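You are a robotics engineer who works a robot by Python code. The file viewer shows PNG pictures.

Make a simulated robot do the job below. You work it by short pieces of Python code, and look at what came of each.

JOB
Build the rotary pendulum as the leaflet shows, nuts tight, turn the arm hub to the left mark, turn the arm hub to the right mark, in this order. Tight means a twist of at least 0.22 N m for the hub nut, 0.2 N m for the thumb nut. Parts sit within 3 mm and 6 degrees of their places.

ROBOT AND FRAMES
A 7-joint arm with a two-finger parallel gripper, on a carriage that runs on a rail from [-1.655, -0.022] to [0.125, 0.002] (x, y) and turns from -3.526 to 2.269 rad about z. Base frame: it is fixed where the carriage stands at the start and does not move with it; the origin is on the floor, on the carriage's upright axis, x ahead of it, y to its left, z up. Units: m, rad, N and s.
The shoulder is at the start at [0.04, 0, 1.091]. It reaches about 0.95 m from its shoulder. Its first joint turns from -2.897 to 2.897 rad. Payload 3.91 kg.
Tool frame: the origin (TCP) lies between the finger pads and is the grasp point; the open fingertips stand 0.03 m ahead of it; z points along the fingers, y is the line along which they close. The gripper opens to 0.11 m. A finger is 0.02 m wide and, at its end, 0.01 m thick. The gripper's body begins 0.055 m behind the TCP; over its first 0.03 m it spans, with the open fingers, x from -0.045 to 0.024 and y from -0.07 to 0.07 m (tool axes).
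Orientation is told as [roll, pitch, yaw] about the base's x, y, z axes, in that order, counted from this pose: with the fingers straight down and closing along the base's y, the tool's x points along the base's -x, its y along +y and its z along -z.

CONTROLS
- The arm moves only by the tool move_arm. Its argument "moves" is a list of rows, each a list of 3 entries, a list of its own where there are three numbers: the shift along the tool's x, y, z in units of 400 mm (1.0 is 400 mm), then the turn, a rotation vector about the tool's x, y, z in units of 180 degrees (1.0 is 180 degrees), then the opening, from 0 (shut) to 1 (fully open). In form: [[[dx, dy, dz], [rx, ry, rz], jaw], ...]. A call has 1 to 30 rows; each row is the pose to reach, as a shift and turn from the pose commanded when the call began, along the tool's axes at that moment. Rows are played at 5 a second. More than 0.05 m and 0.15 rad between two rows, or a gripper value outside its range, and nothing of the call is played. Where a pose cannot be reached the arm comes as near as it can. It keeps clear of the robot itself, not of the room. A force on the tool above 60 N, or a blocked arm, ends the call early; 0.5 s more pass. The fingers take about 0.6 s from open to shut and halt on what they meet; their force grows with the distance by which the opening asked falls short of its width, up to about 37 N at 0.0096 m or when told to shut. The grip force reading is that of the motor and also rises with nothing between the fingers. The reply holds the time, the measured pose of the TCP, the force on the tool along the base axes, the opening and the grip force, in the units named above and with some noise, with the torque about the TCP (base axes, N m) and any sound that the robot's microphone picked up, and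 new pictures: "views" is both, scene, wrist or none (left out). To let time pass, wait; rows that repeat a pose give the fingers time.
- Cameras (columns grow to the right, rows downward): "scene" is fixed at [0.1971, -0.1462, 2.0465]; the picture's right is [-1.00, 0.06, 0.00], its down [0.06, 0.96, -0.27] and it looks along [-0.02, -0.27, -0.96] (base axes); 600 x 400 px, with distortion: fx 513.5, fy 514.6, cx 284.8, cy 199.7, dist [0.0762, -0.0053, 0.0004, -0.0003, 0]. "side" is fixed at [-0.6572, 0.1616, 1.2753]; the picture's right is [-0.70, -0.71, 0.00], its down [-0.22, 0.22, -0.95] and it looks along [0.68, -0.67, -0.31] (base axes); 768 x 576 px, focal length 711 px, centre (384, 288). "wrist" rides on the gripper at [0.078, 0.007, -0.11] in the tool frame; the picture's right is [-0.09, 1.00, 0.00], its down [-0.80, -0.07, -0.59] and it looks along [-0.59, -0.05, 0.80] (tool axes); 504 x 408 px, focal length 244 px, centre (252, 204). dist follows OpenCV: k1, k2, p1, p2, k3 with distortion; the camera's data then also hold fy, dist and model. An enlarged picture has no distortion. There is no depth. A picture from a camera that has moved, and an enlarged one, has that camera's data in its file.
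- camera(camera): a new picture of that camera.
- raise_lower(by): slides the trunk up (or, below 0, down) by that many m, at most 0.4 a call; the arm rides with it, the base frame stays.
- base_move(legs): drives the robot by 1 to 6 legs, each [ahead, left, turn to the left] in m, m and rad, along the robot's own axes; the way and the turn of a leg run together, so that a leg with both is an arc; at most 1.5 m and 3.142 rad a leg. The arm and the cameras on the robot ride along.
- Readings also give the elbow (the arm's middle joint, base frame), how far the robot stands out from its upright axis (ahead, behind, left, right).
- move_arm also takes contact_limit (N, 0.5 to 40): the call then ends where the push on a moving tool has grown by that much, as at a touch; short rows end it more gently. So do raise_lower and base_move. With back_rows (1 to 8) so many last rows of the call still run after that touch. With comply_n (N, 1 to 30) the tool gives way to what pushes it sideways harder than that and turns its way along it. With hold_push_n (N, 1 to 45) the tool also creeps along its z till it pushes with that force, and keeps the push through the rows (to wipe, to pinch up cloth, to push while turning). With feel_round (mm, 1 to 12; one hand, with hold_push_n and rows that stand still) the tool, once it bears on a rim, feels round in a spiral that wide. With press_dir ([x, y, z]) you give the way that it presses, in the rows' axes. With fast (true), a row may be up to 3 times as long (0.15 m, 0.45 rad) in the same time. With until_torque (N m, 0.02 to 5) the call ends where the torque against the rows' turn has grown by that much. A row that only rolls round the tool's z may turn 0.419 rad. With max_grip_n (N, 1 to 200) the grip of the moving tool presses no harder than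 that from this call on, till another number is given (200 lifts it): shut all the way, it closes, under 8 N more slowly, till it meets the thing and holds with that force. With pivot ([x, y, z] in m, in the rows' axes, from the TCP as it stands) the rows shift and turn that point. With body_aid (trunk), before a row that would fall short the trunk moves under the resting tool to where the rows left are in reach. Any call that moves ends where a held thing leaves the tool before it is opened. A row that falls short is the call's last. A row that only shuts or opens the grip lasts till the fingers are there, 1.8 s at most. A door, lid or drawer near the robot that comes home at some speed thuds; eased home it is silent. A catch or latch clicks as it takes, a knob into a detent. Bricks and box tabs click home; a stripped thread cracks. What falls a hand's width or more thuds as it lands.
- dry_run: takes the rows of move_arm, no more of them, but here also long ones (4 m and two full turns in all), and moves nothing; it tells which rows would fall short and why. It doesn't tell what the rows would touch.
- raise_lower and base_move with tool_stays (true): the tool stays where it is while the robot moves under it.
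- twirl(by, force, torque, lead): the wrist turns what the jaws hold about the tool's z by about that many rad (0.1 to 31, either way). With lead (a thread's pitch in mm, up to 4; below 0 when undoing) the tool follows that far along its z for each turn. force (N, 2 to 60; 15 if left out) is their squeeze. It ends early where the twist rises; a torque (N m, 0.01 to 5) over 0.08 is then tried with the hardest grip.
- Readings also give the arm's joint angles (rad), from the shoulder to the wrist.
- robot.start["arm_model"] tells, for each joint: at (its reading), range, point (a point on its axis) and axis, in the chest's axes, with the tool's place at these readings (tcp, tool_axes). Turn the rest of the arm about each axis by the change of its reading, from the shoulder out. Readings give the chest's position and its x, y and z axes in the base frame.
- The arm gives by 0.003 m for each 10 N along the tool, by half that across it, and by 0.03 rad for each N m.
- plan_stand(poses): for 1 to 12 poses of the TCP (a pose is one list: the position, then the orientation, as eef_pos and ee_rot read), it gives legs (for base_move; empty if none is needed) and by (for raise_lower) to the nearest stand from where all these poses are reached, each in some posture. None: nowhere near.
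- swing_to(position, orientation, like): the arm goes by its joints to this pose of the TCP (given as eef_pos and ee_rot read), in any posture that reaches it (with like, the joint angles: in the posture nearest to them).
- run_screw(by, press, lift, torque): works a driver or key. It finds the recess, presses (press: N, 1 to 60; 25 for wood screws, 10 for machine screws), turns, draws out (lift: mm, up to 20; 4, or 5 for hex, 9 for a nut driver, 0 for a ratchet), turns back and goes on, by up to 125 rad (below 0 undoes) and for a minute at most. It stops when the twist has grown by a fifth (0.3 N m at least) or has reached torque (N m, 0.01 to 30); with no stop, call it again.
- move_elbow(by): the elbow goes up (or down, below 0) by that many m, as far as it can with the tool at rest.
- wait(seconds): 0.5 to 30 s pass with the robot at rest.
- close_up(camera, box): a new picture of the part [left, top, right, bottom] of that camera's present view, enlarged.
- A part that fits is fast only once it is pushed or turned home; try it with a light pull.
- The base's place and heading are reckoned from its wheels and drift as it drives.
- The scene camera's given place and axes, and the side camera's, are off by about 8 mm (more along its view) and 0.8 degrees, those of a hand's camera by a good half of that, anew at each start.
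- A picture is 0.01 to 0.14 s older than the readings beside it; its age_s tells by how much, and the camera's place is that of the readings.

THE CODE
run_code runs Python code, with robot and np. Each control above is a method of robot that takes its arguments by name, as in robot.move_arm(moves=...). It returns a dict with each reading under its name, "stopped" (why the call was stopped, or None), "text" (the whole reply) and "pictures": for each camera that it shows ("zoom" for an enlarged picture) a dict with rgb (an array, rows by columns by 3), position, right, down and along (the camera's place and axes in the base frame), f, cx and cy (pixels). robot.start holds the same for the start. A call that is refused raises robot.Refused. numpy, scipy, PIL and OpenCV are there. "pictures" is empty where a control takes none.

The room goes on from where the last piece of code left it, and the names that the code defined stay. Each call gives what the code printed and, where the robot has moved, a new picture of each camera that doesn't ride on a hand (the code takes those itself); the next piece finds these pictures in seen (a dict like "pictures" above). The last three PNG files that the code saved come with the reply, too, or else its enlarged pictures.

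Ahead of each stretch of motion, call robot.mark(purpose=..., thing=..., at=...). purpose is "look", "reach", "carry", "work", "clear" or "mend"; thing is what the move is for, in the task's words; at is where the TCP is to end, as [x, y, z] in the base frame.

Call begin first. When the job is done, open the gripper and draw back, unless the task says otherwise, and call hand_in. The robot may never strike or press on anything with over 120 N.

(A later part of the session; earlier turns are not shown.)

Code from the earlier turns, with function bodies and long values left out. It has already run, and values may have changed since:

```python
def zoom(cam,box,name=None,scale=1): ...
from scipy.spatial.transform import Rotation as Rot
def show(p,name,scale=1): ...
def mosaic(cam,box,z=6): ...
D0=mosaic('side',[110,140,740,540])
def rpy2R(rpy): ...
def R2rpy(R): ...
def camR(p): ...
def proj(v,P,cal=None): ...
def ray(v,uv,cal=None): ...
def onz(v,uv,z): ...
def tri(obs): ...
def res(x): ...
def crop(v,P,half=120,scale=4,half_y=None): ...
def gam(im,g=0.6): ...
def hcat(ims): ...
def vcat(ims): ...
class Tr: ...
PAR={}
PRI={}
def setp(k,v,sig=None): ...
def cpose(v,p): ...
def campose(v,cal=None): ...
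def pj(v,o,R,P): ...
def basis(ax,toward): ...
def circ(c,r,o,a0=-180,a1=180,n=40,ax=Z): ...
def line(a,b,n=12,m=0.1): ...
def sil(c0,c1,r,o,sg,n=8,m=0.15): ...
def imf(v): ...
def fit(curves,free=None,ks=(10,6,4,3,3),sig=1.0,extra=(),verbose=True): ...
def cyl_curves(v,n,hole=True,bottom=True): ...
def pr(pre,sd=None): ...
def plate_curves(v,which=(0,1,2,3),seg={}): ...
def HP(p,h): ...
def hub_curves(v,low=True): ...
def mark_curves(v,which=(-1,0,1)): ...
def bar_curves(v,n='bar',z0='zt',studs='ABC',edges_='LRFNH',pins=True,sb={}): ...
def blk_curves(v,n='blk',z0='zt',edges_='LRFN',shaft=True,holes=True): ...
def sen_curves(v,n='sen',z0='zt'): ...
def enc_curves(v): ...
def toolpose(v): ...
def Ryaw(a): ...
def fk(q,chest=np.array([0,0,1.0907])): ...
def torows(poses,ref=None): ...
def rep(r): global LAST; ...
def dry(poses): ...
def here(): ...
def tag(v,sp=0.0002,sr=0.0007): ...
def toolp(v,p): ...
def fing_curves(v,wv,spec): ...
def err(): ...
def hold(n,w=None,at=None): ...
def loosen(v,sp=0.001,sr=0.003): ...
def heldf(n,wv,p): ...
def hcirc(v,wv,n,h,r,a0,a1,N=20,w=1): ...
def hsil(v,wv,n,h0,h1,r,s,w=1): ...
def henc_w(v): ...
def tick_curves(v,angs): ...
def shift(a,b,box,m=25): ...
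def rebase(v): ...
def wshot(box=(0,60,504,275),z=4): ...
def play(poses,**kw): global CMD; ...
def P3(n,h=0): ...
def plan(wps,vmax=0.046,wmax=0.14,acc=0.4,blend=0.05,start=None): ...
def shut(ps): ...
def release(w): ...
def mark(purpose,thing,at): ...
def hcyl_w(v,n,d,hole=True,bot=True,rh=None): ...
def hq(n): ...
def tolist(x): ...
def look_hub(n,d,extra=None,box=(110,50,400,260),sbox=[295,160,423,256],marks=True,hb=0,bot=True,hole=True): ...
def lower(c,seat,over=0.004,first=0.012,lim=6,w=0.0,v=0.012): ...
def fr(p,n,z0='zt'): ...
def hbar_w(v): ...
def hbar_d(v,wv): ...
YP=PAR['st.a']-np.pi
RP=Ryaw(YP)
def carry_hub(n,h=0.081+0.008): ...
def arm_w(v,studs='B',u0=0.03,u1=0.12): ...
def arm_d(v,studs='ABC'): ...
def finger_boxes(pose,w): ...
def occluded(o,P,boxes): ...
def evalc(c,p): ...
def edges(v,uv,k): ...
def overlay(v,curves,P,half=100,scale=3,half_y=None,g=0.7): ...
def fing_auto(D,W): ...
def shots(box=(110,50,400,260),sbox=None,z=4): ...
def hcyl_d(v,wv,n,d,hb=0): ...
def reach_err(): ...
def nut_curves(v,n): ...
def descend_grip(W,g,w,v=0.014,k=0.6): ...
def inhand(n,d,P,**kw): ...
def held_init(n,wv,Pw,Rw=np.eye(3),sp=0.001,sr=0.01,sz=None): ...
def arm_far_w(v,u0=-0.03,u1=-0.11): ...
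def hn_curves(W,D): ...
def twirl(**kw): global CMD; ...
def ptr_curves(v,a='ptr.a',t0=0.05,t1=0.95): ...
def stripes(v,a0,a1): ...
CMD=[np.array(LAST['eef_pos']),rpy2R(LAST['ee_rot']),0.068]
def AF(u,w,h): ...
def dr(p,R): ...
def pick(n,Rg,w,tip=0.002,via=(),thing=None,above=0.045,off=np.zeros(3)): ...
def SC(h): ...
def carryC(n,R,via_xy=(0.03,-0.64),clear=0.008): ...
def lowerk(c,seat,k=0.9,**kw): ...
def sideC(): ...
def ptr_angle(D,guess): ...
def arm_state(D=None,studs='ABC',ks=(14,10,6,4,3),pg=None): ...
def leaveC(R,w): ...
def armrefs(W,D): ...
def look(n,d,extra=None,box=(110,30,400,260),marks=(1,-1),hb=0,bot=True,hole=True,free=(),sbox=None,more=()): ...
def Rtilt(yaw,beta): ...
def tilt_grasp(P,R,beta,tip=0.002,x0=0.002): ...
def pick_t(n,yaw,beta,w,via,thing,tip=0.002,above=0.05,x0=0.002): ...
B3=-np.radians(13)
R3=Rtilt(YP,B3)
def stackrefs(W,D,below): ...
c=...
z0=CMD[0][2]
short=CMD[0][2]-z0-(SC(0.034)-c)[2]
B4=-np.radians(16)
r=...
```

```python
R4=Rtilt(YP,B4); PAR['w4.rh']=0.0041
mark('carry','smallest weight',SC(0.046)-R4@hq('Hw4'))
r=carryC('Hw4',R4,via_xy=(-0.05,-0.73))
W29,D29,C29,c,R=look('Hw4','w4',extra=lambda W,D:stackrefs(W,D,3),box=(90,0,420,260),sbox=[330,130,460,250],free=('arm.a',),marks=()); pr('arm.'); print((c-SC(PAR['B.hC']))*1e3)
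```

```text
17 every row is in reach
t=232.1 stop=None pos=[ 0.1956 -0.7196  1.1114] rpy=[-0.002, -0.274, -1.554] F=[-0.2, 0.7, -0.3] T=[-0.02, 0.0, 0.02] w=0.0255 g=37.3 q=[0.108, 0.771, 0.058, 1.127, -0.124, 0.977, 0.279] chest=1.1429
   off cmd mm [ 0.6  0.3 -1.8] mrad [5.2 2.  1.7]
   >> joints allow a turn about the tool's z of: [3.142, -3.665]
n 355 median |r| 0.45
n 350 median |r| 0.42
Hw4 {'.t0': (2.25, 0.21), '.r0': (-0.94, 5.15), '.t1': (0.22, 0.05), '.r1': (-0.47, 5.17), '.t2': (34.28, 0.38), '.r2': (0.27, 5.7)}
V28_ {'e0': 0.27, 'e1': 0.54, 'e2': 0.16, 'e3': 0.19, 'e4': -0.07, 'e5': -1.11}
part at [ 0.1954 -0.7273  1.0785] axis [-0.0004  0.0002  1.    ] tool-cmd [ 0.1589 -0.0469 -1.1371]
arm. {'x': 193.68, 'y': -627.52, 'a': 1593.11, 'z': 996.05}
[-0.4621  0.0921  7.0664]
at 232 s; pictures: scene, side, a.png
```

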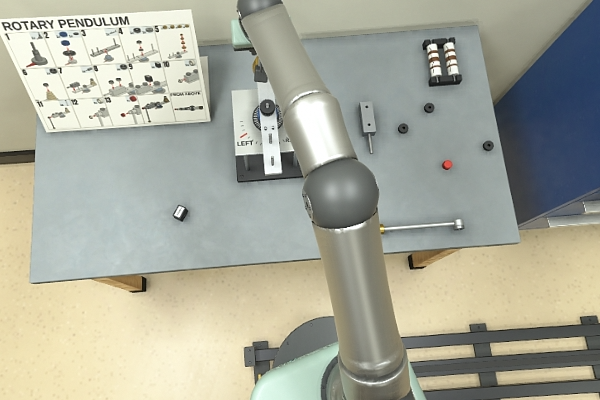

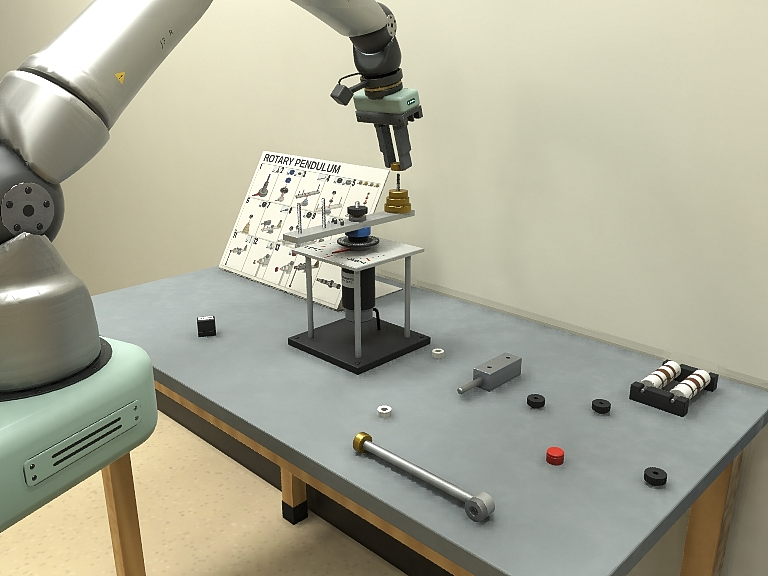

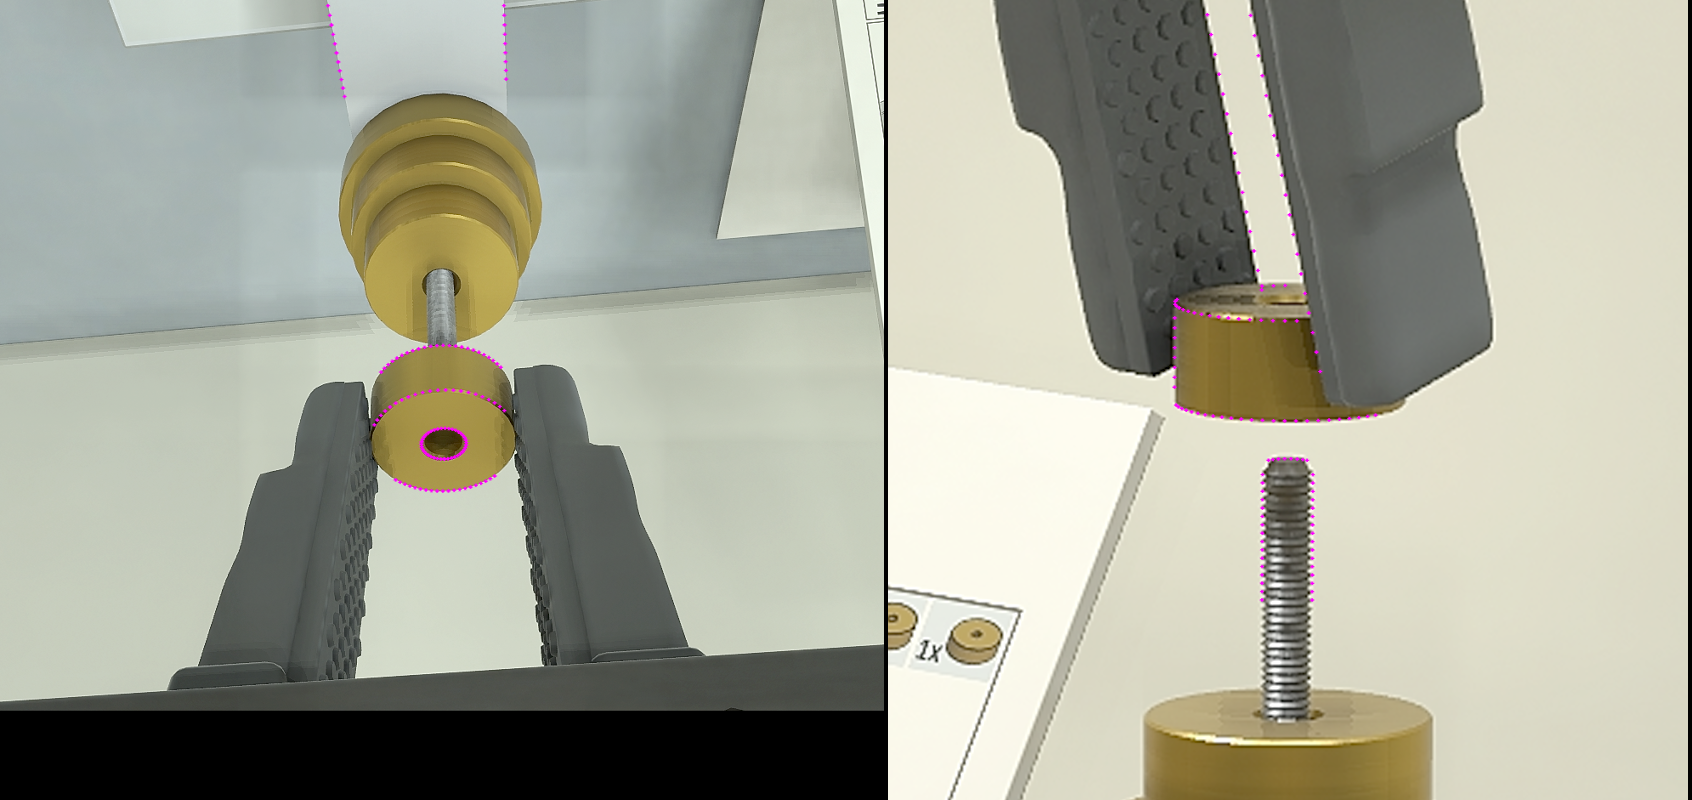

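```python
z0=CMD[0][2]; r=lowerk(c,SC(0.046),k=0.7,first=0.005,lim=7,v=0.008)
short=CMD[0][2]-z0-(SC(0.046)-c)[2]; assert abs(short)<0.0022 and r['stopped']
release(0.042); CMD[0]=CMD[0]+[0.0005,0,-0.0005]
def hover_nut(n,yaw,via,w=0.044):
    Rg=Ryaw(yaw); g=P3(n,0.03+0.024)
    ps=plan(list(via)+[(g+[0,0,0.04],Rg,w,0.03),(g,Rg,w,0,0.014)])
    t=robot.dry_run(moves=torows(ps))['text']; print(len(ps),t); assert t=='every row is in reach'
    mark('reach','thumb nut',P3(n,0.0333)); r=play(ps)
    W,D=shots((120,60,400,260)); loosen(W,0.0015,0.003); e=reach_err()
    for i in range(3): PAR[f"{W['id']}e{i+3}"]=e[i]; PRI[f"{W['id']}e{i+3}"]=(e[i],0.001)
    C=nut_curves(W,n)+fing_auto(D,W)
    pt,Rt=CMD[:2]; a=Rt.T@(np.array(D['position'])-pt)
    ft=fing_curves(D,W,[(1,'ftip'),(-1,'ftip')]) if a[0]>0 else []
    for c_ in ft: c_[1].noocc=True
    sd=fit(C+ft,free=lambda k:k.startswith(W['id']),ks=(12,8,6,4,3)); pr(W['id'],sd); print((toolp(W,PAR)[0]-CMD[0])*1e3)
    show(hcat([overlay(W,C,P3(n),300,1.3,280),overlay(D,C+ft,CMD[0]-[0,0,.035],150,2.4)]),'a'); return W
W30=hover_nut('n1',-1.0,leaveC(RP,0.044)+[(np.array([-0.08,-0.66,1.08]),Ryaw(-1.15),0.044,0.11)])
```

```text
t=234.0 stop=None pos=[ 0.1957 -0.7205  1.0758] rpy=[0.001, -0.278, -1.556] F=[1.7, -1.0, 4.5] T=[0.02, -0.05, 0.01] w=0.0255 g=37.4 q=[0.108, 0.805, 0.054, 1.175, -0.124, 0.897, 0.284] chest=1.1431
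   off cmd mm [ 0.4 -0.5  3. ] mrad [ 1.3 -0.9  0.6]
   >> joints allow a turn about the tool's z of: [3.142, -3.665]
short of seat by mm -4.0
Traceback (most recent call last):
  File "code68", line 3, in <module>
    short=CMD[0][2]-z0-(SC(0.046)-c)[2]; assert abs(short)<0.0022 and r['stopped']
                                                ^^^^^^^^^^^^^^^^^^^^^^^^^^^^^^^^^^
AssertionError
at 234 s; pictures: scene, side
```

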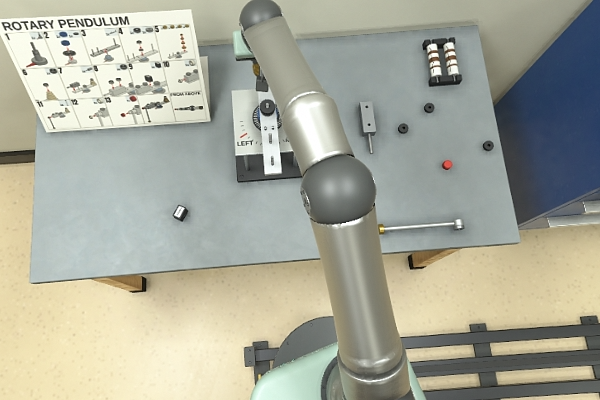

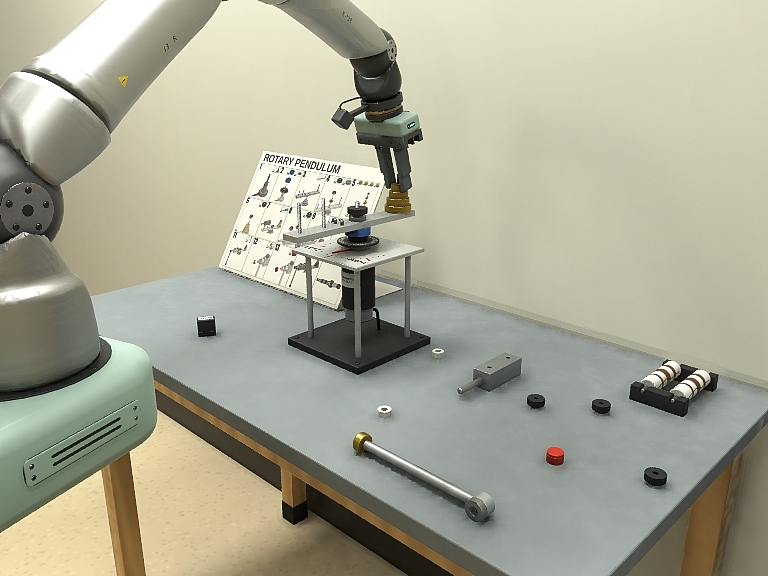

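```python
release(0.042); CMD[0]=CMD[0]+[0.0005,0,0]
def hover_nut(n,yaw,via,w=0.044):
    Rg=Ryaw(yaw); g=P3(n,0.03+0.024)
    ps=plan(list(via)+[(g+[0,0,0.04],Rg,w,0.03),(g,Rg,w,0,0.014)])
    t=robot.dry_run(moves=torows(ps))['text']; print(len(ps),t); assert t=='every row is in reach'
    mark('reach','thumb nut',P3(n,0.0333)); r=play(ps)
    W,D=shots((120,60,400,260)); loosen(W,0.0015,0.003); e=reach_err()
    for i in range(3): PAR[f"{W['id']}e{i+3}"]=e[i]; PRI[f"{W['id']}e{i+3}"]=(e[i],0.001)
    C=nut_curves(W,n)+fing_auto(D,W)
    pt,Rt=CMD[:2]; a=Rt.T@(np.array(D['position'])-pt)
    ft=fing_curves(D,W,[(1,'ftip'),(-1,'ftip')]) if a[0]>0 else []
    for c_ in ft: c_[1].noocc=True
    sd=fit(C+ft,free=lambda k:k.startswith(W['id']),ks=(12,8,6,4,3)); pr(W['id'],sd); print((toolp(W,PAR)[0]-CMD[0])*1e3)
    show(hcat([overlay(W,C,P3(n),300,1.3,280),overlay(D,C+ft,CMD[0]-[0,0,.035],150,2.4)]),'a'); return W
W30=hover_nut('n1',-1.0,leaveC(RP,0.044)+[(np.array([-0.08,-0.66,1.08]),Ryaw(-1.15),0.044,0.11)])
```

```text
t=235.1 stop=None pos=[ 0.1955 -0.7206  1.0758] rpy=[-0.001, -0.274, -1.556] F=[-0.6, -0.3, -0.1] T=[0.01, 0.03, -0.02] w=0.0418 g=0.0 q=[0.106, 0.803, 0.052, 1.175, -0.124, 0.901, 0.284] chest=1.1429
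   off cmd mm [ 0.2 -0.6  3. ] mrad [5.2 1.  0. ]
   >> mean force: [0.24, 0.01, 0.23]
   >> joints allow a turn about the tool's z of: [3.142, -3.665]
18 every row is in reach
t=239.0 stop=None pos=[-0.1579 -0.6535  0.835 ] rpy=[0.004, 0.001, -1.003] F=[0.8, -0.1, 0.1] T=[0.01, 0.03, -0.01] w=0.0437 g=0.0 q=[0.702, 1.162, 0.134, 1.183, -0.169, 0.813, -0.787] chest=1.1429
   off cmd mm [-0.1 -0.8  0.1] mrad [ 3.  -2.8 -3. ]
   >> joints allow a turn about the tool's z of: [4.363, -2.618]
n 134 median |r| 1.55
V29_ {'e0': (1.91, 2.5), 'e1': (-2.55, 2.33), 'e2': (0.31, 2.73), 'e3': (0.46, 0.42), 'e4': (-0.59, 0.44), 'e5': (-0.63, 0.24)}
[ 0.7579 -0.3658 -0.6736]
at 239 s; pictures: scene, side, a.png
```

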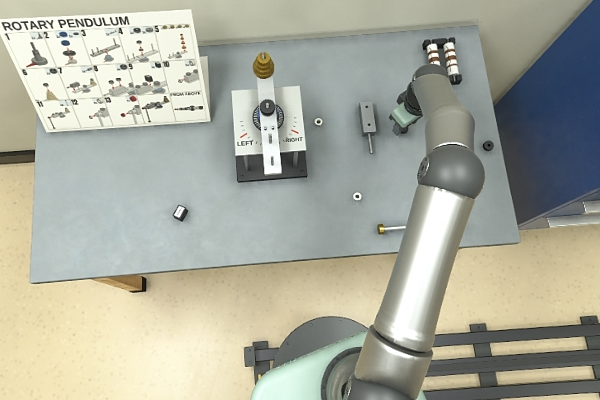

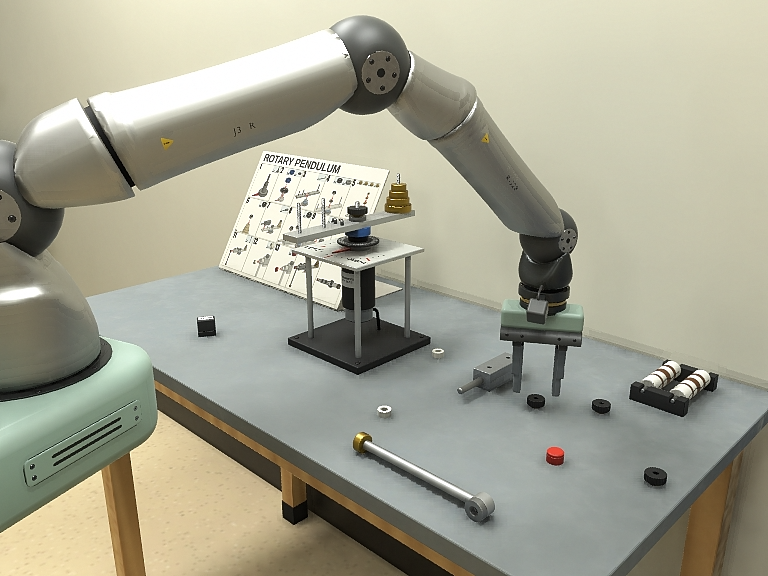

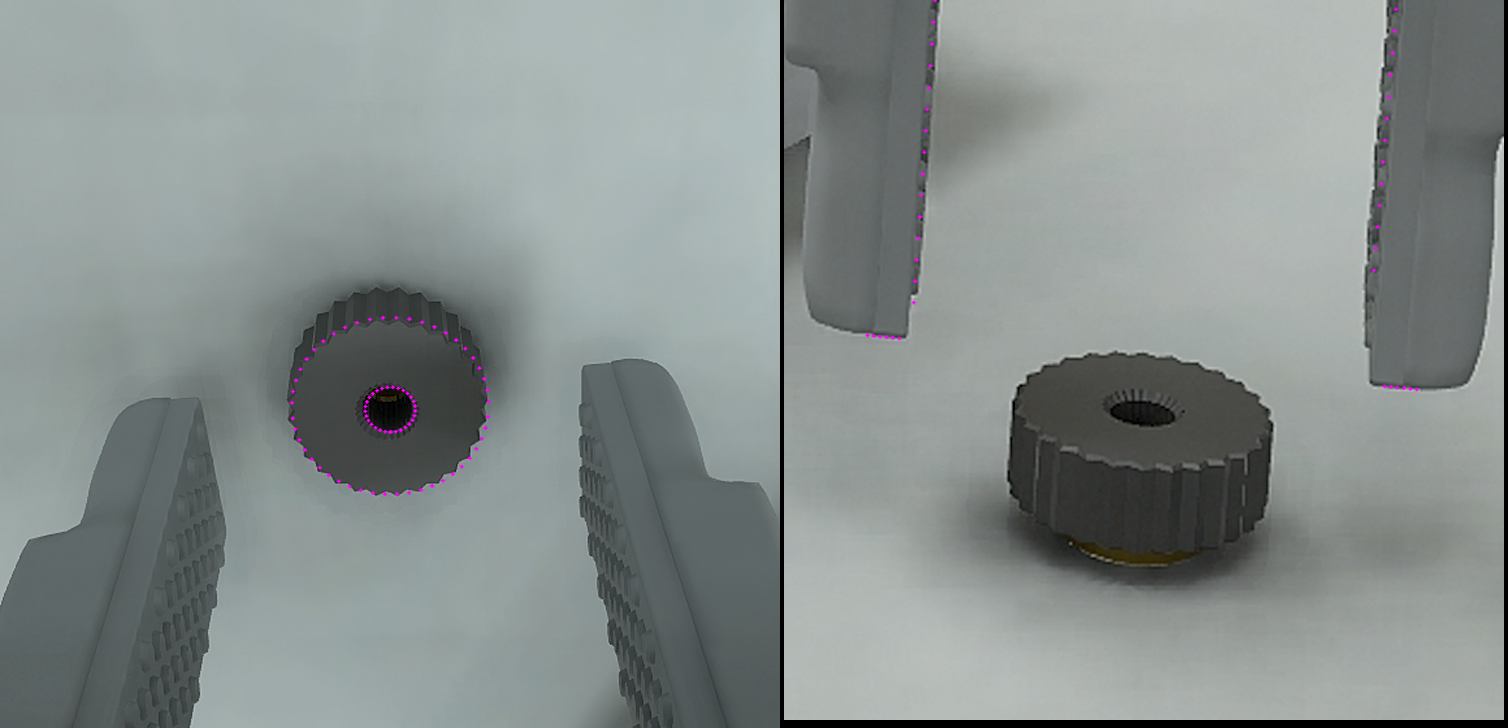

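```python
r=descend_grip(W30,P3('n1',0.0333),0.040)
W31,C31=inhand('Hn1','n',P3('n1'),bot=False)
RN=Ryaw(-0.45)
mark('carry','thumb nut',SC(0.061)-RN@hq('Hn1'))
r=carryC('Hn1',RN,via_xy=(-0.05,-0.66),clear=0.007)
setp('n.rb',0.007,0.002)
def nutrefs(n):
    def f(W,D):
        cs=arm_d(D,'AB')+bar_curves(D,'arm','arm.z',studs='C',edges_='',pins=False,sb={'C':0.060})
        cs+=[hcirc(D,W,n,0,'n.rb',-85,85,24,1.5)]
        cs+=[(W,lambda p,o:circ(fr(p,'arm','arm.z')(p['B.uC'],0,0.010),p['w1.r'],o,-60,60,30))]
        for s in (1,-1): cs.append((W,lambda p,o,s=s:line(fr(p,'arm','arm.z')(-.03,s*p['B.hw'],p['B.t']),fr(p,'arm','arm.z')(-.07,s*p['B.hw'],p['B.t']),20,0)))
        return cs
    return f
W32,D32,C32,c,R=look('Hn1','n',extra=nutrefs('Hn1'),box=(90,0,440,260),sbox=[330,130,460,250],free=('arm.a','n.rb'),marks=(),hb=0.0045,bot=False); pr('arm.'); print((c-SC(PAR['B.hC']))*1e3)
```

```text
t=240.6 stop=None pos=[-0.1597 -0.6528  0.8124] rpy=[0.004, 0.001, -1.003] F=[-0.2, 0.2, 0.4] T=[0.02, 0.0, 0.01] w=0.0245 g=36.6 q=[0.702, 1.204, 0.131, 1.157, -0.173, 0.794, -0.789] chest=1.1429
   off cmd mm [-1.5 -0.3 -2.2] mrad [ 3.  -2.8 -3. ]
   >> mean force: [-0.41, -0.13, -0.22]
   >> joints allow a turn about the tool's z of: [4.363, -2.618]
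n 80 median |r| 0.81
Hn1 {'.t0': (-0.82, 0.55), '.r0': (-1.13, 5.02), '.t1': (0.21, 0.05), '.r1': (0.02, 5.62), '.t2': (33.24, 0.87), '.r2': (0.0, 5.75)}
17 every row is in reach
t=244.6 stop=None pos=[ 0.1933 -0.7278  1.109 ] rpy=[0.002, -0.002, -0.451] F=[0.3, 0.5, -0.3] T=[0.03, 0.03, 0.0] w=0.0245 g=36.4 q=[0.197, 1.044, 0.323, 0.625, -0.276, 1.499, -0.817] chest=1.1429
   off cmd mm [-1.8 -0.6 -2.7] mrad [ 0.9 -2.7 -1. ]
   >> joints allow a turn about the tool's z of: [4.014, -2.269]
n 386 median |r| 0.65
n 378 median |r| 0.47
Hn1 {'.t0': (-0.16, 0.37), '.r0': (-0.71, 5.0), '.t1': (0.21, 0.05), '.r1': (-1.18, 5.43), '.t2': (32.24, 0.56), '.r2': (0.0, 5.75)}
V31_ {'e0': 0.78, 'e1': -3.38, 'e2': -2.38, 'e3': -1.0, 'e4': -0.76, 'e5': -1.81}
part at [ 0.1947 -0.7279  1.0778] axis [-0.0048 -0.0009  1.    ] tool-cmd [-0.7222 -0.8413 -1.6155]
arm. {'x': 193.68, 'y': -627.52, 'a': 1589.68, 'z': 996.05}
[-0.8698 -0.5196  6.3811]
at 245 s; pictures: scene, side, b.png, a.png
```

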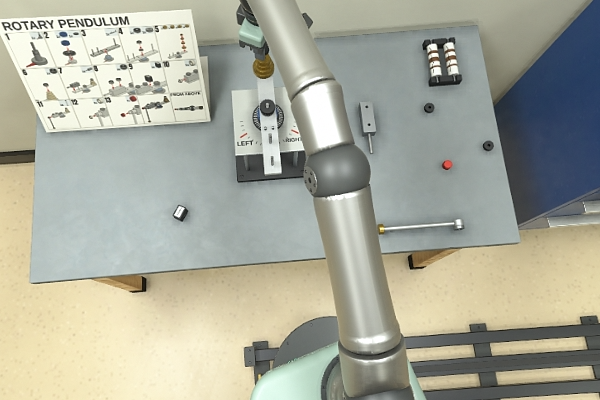

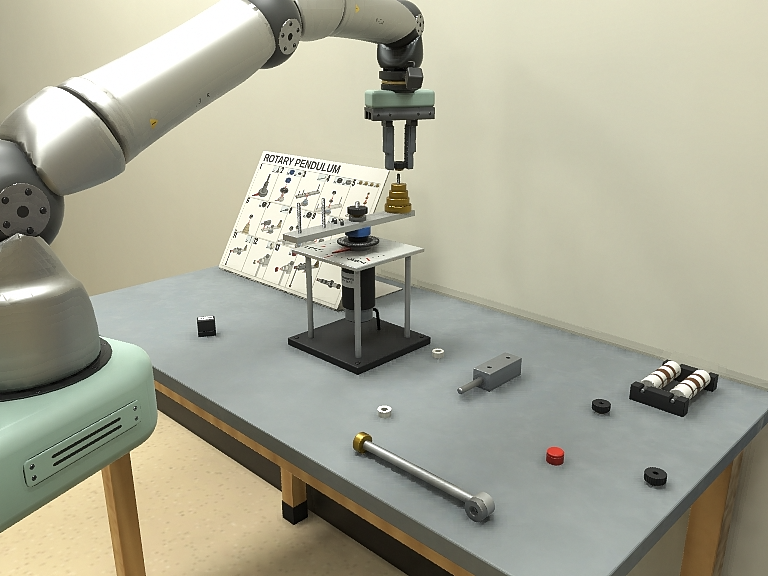

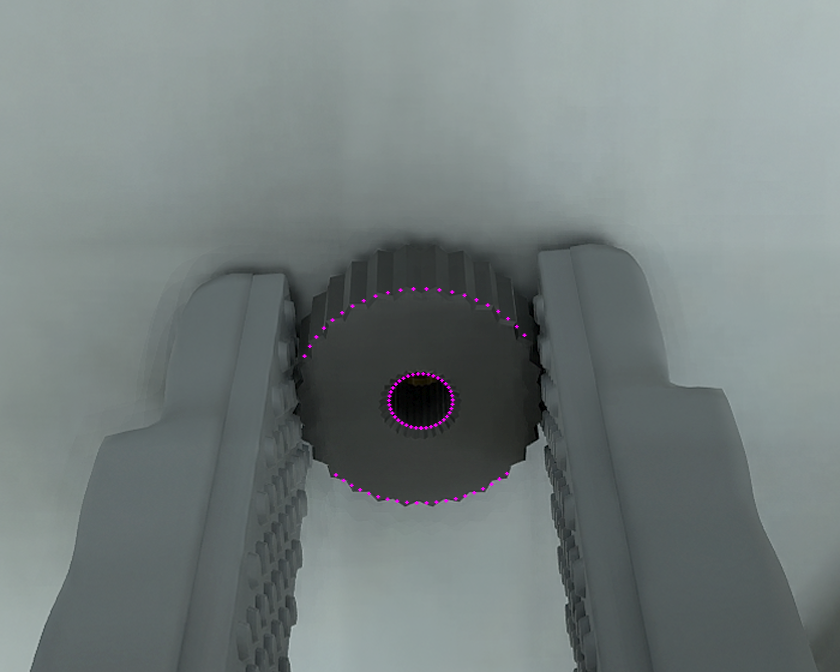

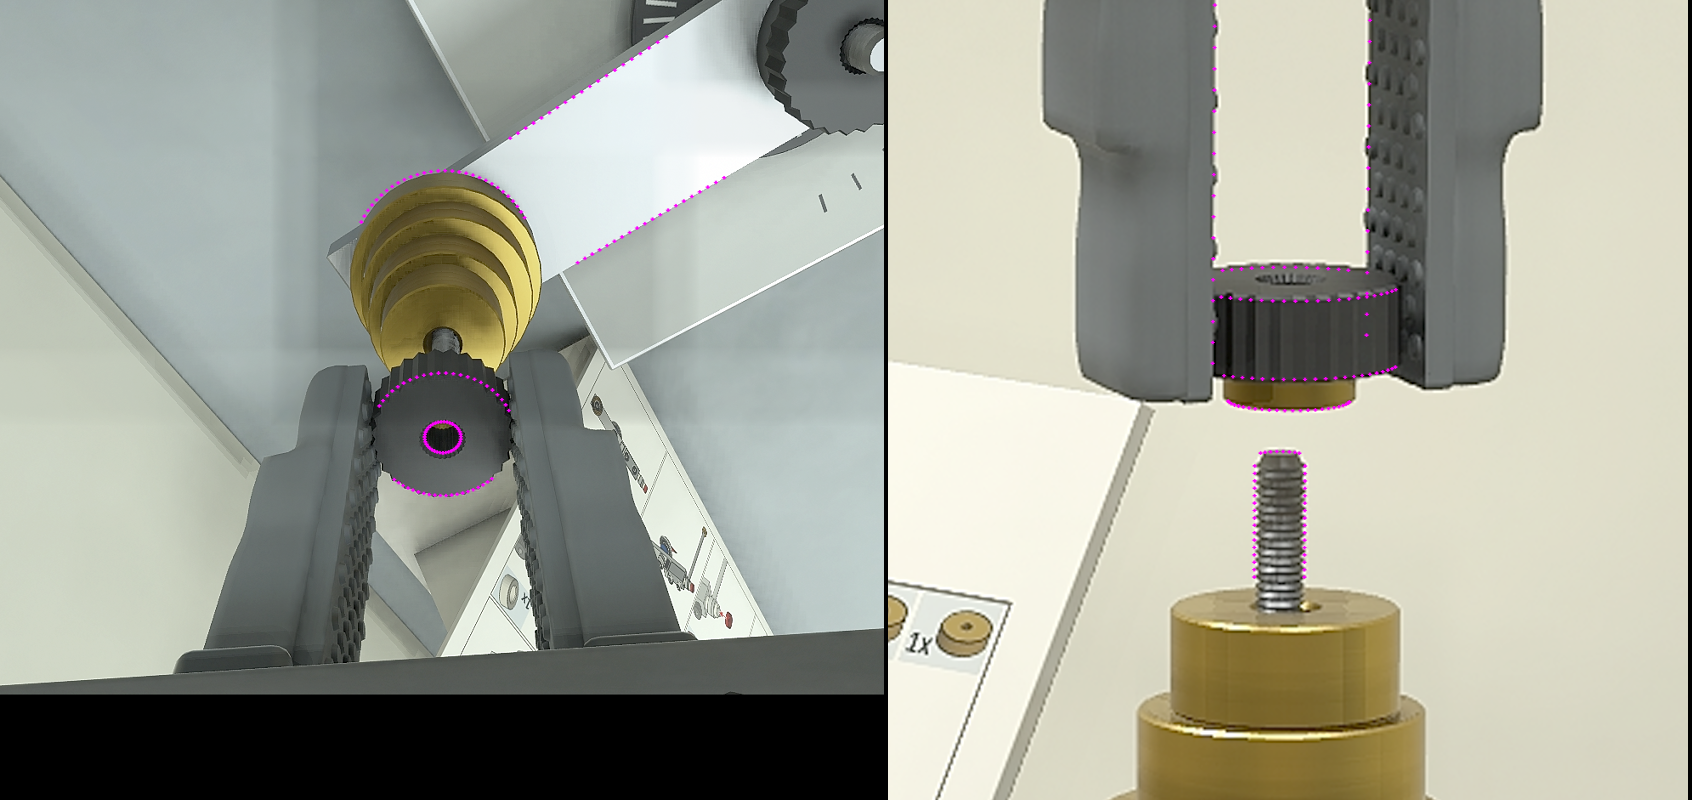

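```python
r=lowerk(c,SC(0.058),k=0.9,first=0.004,lim=4,v=0.004,over=0.001)
def sidez(P,half=130,sc=3,name='b'):
    u=proj(D0,P); x=(u[0]-D0['cx'])/6+384; y=(u[1]-D0['cy'])/6+288
    D=mosaic('side',[int(x-64),int(y-48),int(x-64)+128,int(y-48)+96]); show(gam(crop(D,P,half*1.3,sc,half)['rgb']),name); return D
D33=sidez(SC(0.06))
```

```text
t=246.7 stop=stopped in row 7: the force on the tool changed by as much as was asked; the commanded pose now lies on the row's line, as far along as the tool got pos=[ 0.1952 -0.7266  1.0897] rpy=[0.004, -0.002, -0.451] F=[0.5, 0.7, 0.9] T=[0.04, 0.0, 0.02] w=0.0245 g=37.0 q=[0.202, 1.044, 0.321, 0.681, -0.274, 1.447, -0.81] chest=1.1429
   off cmd mm [-0.7  0.1 -2.7] mrad [ 2.7 -3.5 -1. ]
   >> joints allow a turn about the tool's z of: [4.014, -2.269]
   >> stopped in row 7: the force on the tool changed by as much as was asked; the commanded pose now lies on the row's line, as far along as the tool got
short of seat by mm 4.48
at 247 s; pictures: scene, side, b.png
```

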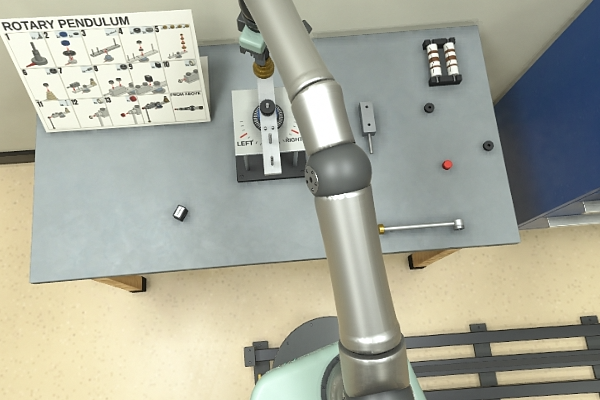

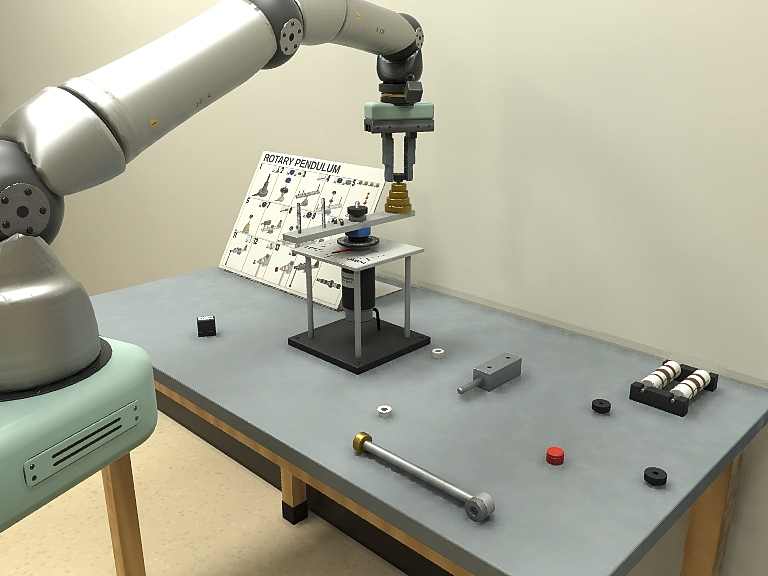

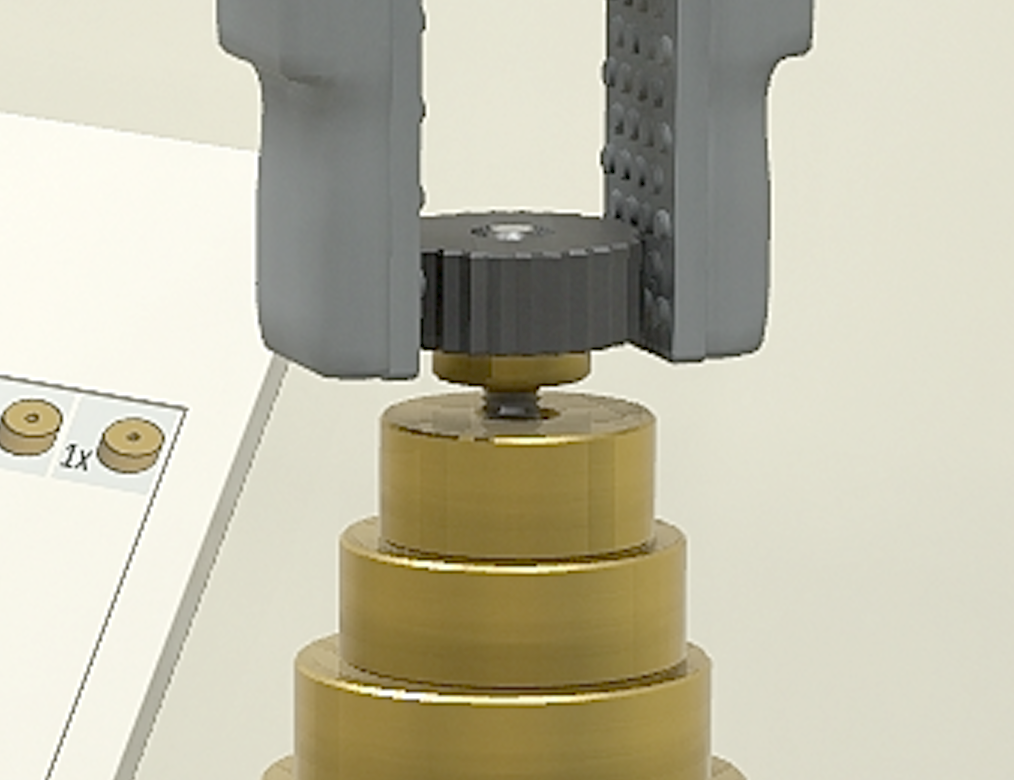

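```python
mark('work','thumb nut',CMD[0]-[0,0,.004])
r=twirl(by=31,force=15,torque=0.28,lead=1.0)
D34=sidez(SC(0.06))
```

```text
t=313.2 stop=None pos=[ 0.194  -0.7278  1.0854] rpy=[0.004, -0.015, 2.148] F=[-0.3, -0.4, 1.3] T=[-0.01, -0.03, 0.03] w=0.0389 g=0.0 q=[-0.031, 1.063, -0.401, 0.667, 0.34, 1.464, 2.663] chest=1.1429
   off cmd mm [-1.9 -1.1 -2.7] mrad [10.4 11.5  0. ]
   >> mean force: [-0.01, -0.15, 0.1]
   >> fingers rolled: 22.515
   >> strokes: 8
sank 4.2999999999999705
at 313 s; pictures: scene, side, b.png
```

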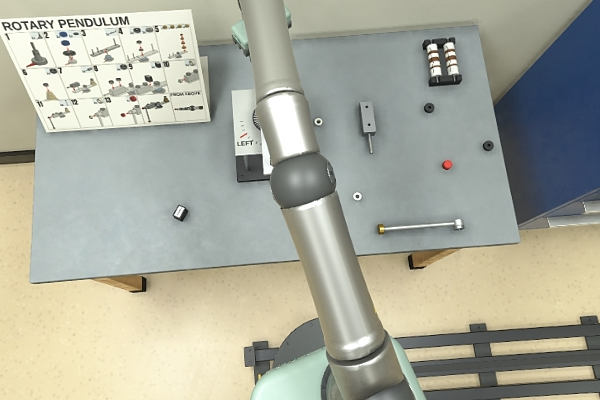

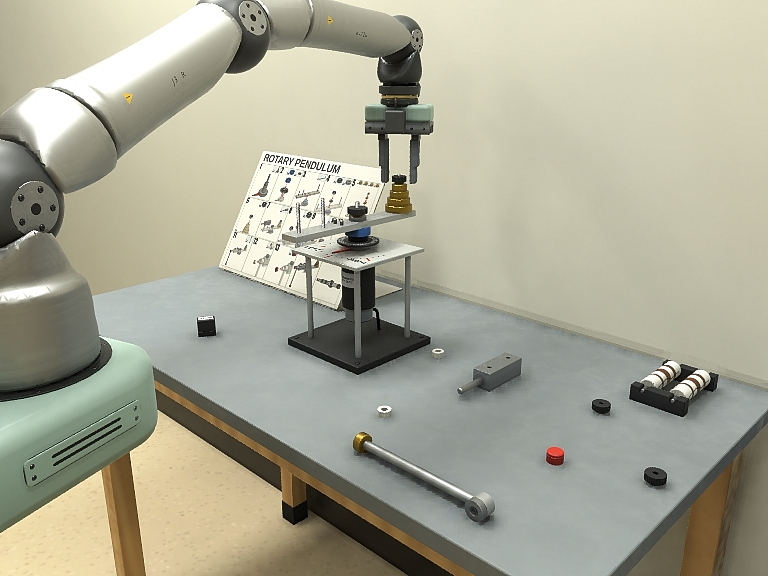

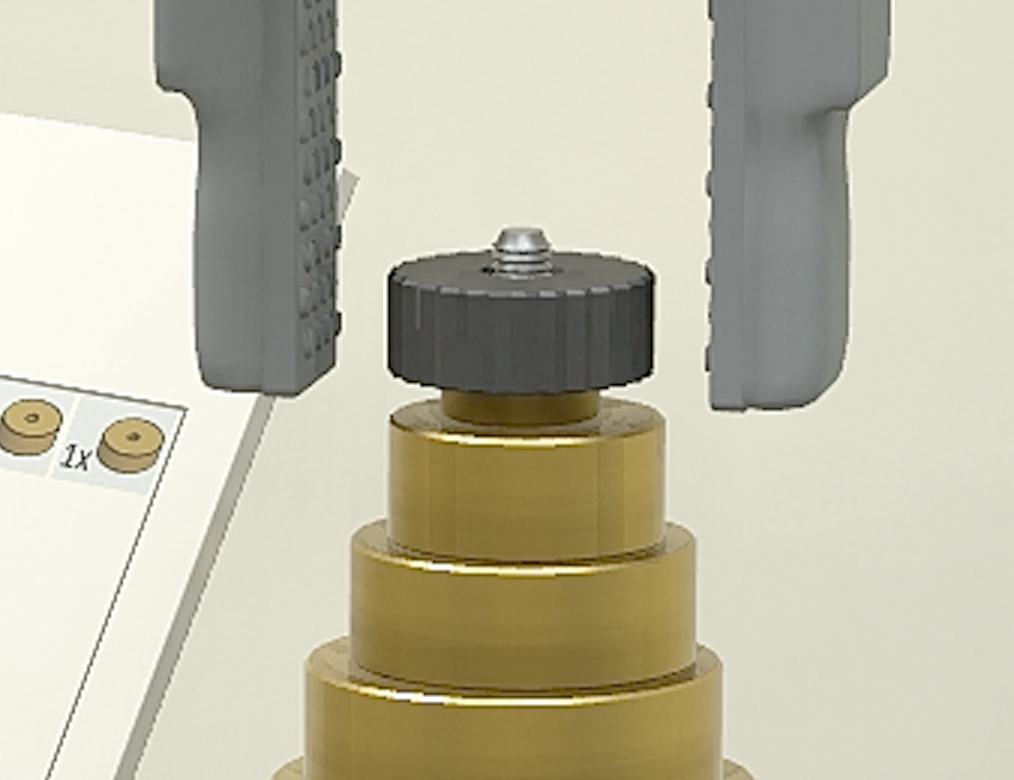

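```python
r=twirl(by=12,force=15,torque=0.28,lead=1.0)
D34=sidez(SC(0.06)); D35=arm_state(studs='AB')
```

```text
t=344.1 stop=the twist at the wrist rose to the torque asked for pos=[ 0.1918 -0.729   1.0869] rpy=[-0.007, -0.018, 2.865] F=[0.7, -0.2, 0.9] T=[0.0, -0.02, 0.02] w=0.0392 g=0.0 q=[0.002, 1.058, -0.297, 0.656, 0.246, 1.464, 1.976] chest=1.1429
   off cmd mm [-4.1 -2.3 -2.7] mrad [11.6 15.4 -0.1]
   >> mean force: [0.07, -0.02, 0.27]
   >> fingers rolled: 2.443
   >> strokes: 4
   >> stopped: the twist at the wrist rose to the torque asked for
sank -1.5000000000000568
n 191 median |r| 0.63
arm-mark -0.03797537672371787 ptr-mark 0.008631368923431193 arm-ptr -0.04660674564714906
at 344 s; pictures: scene, side, b.png
```

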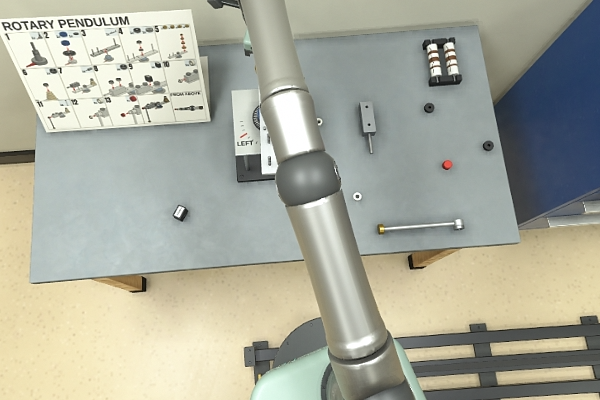

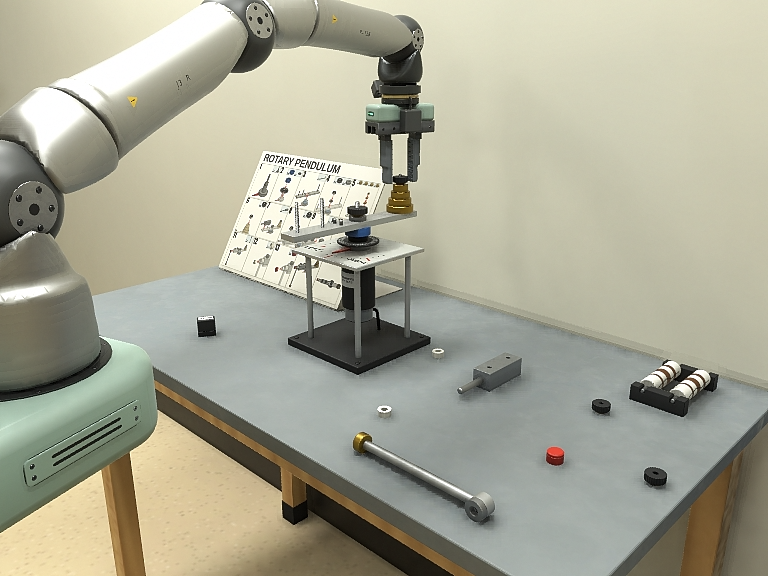

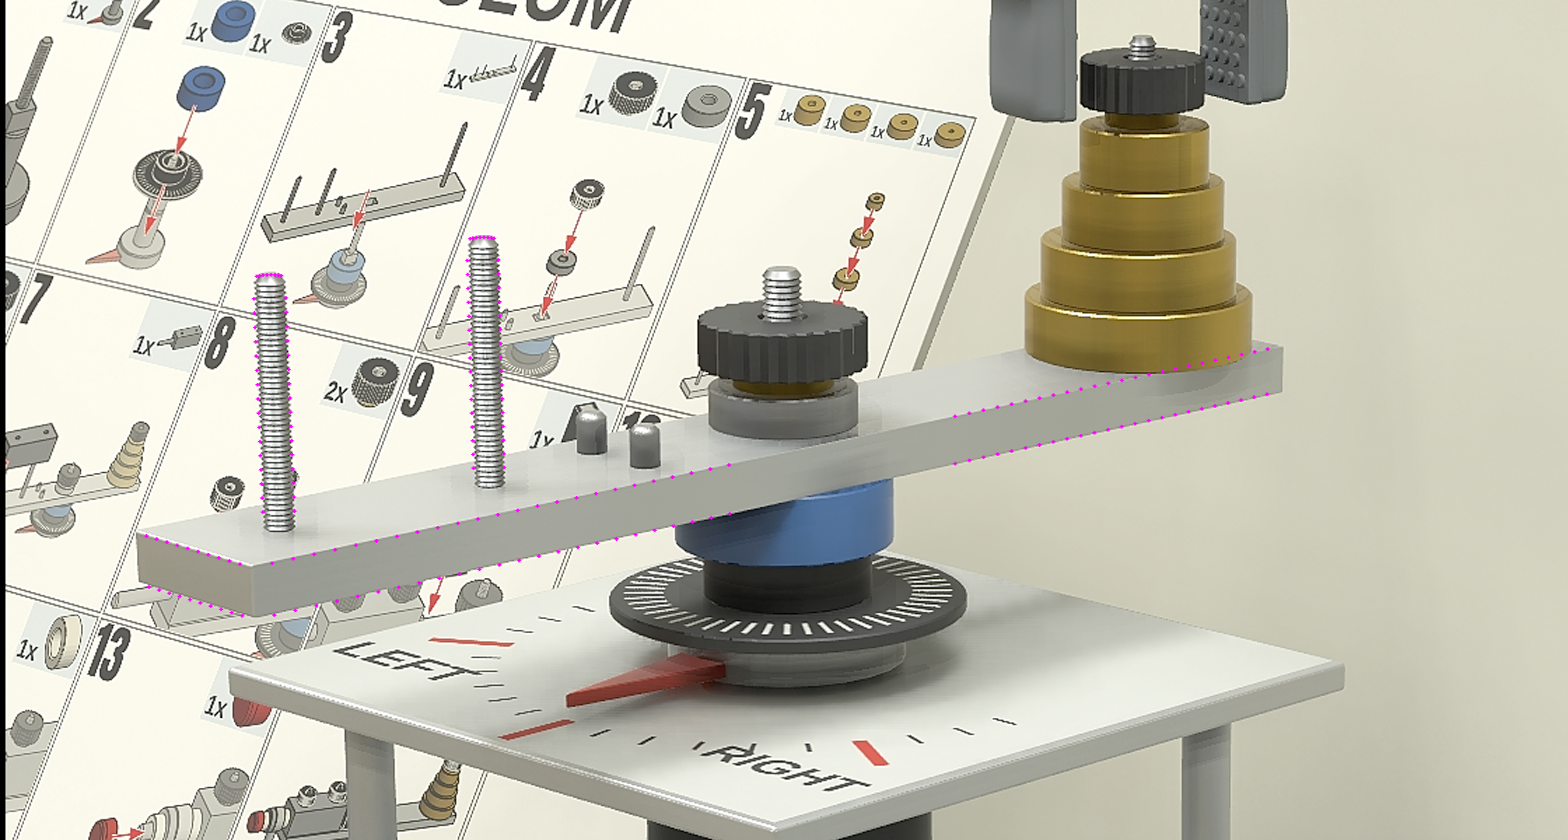

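```python
CMD=[np.array(LAST['eef_pos']),rpy2R(LAST['ee_rot']),0.039]
Fk=fr(PAR,'blk'); g=Fk(0.006,0,0.03+0.008); Rg=Ryaw(PAR['blk.a']-np.pi)
ps_=shut(plan([(np.array([CMD[0][0],CMD[0][1]+0.002,1.118]),Ryaw(2.9),0.042,0.012),(np.array([-0.04,-0.68,1.09]),Ryaw(-2.1),0.05,0.1),(g+[0,0,0.06],Rg,0.052,0.025),(g,Rg,0.052,0,0.02)]))
dry(ps_)
mark('reach','pivot block',g); r=play(ps_)
W36=wshot((120,0,400,260),4); W36['occ']=finger_boxes(CMD,W36['w'])
held_init('Hblk',W36,Fk(0,0,0),Rot.from_rotvec([0,0,PAR['blk.a']]).as_matrix(),sp=0.002,sr=0.006)
C36=blk_curves(W36,('Hblk',W36),edges_='LRN'); sd=fit(C36,free=lambda k:k.startswith('Hblk'),ks=(20,14,8,5,3)); pr('Hblk',sd)
show(overlay(W36,C36,Fk(.03,0,.02),560,0.9,500),'a')
```

```text
23 rows: every row is in reach
t=349.4 stop=None pos=[-0.0638 -0.6775  0.8199] rpy=[-0.001, 0.0, -1.559] F=[1.0, -0.8, 0.4] T=[0.07, -0.05, 0.03] w=0.0315 g=37.3 q=[0.497, 1.187, 0.035, 1.162, -0.045, 0.792, -0.154] chest=1.1429
   off cmd mm [1.7 2.8 1. ] mrad [-0.   1.  -3.7]
   >> mean force: [0.16, -0.01, 0.11]
   >> joints allow a turn about the tool's z of: [3.665, -3.316]
n 110 median |r| 0.61
Hblk {'.t0': (-8.18, 0.36), '.r0': (-0.09, 2.62), '.t1': (0.22, 0.05), '.r1': (3.75, 4.44), '.t2': (39.39, 0.38), '.r2': (-2.25, 1.02)}
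at 349 s; pictures: scene, side, a.png
```

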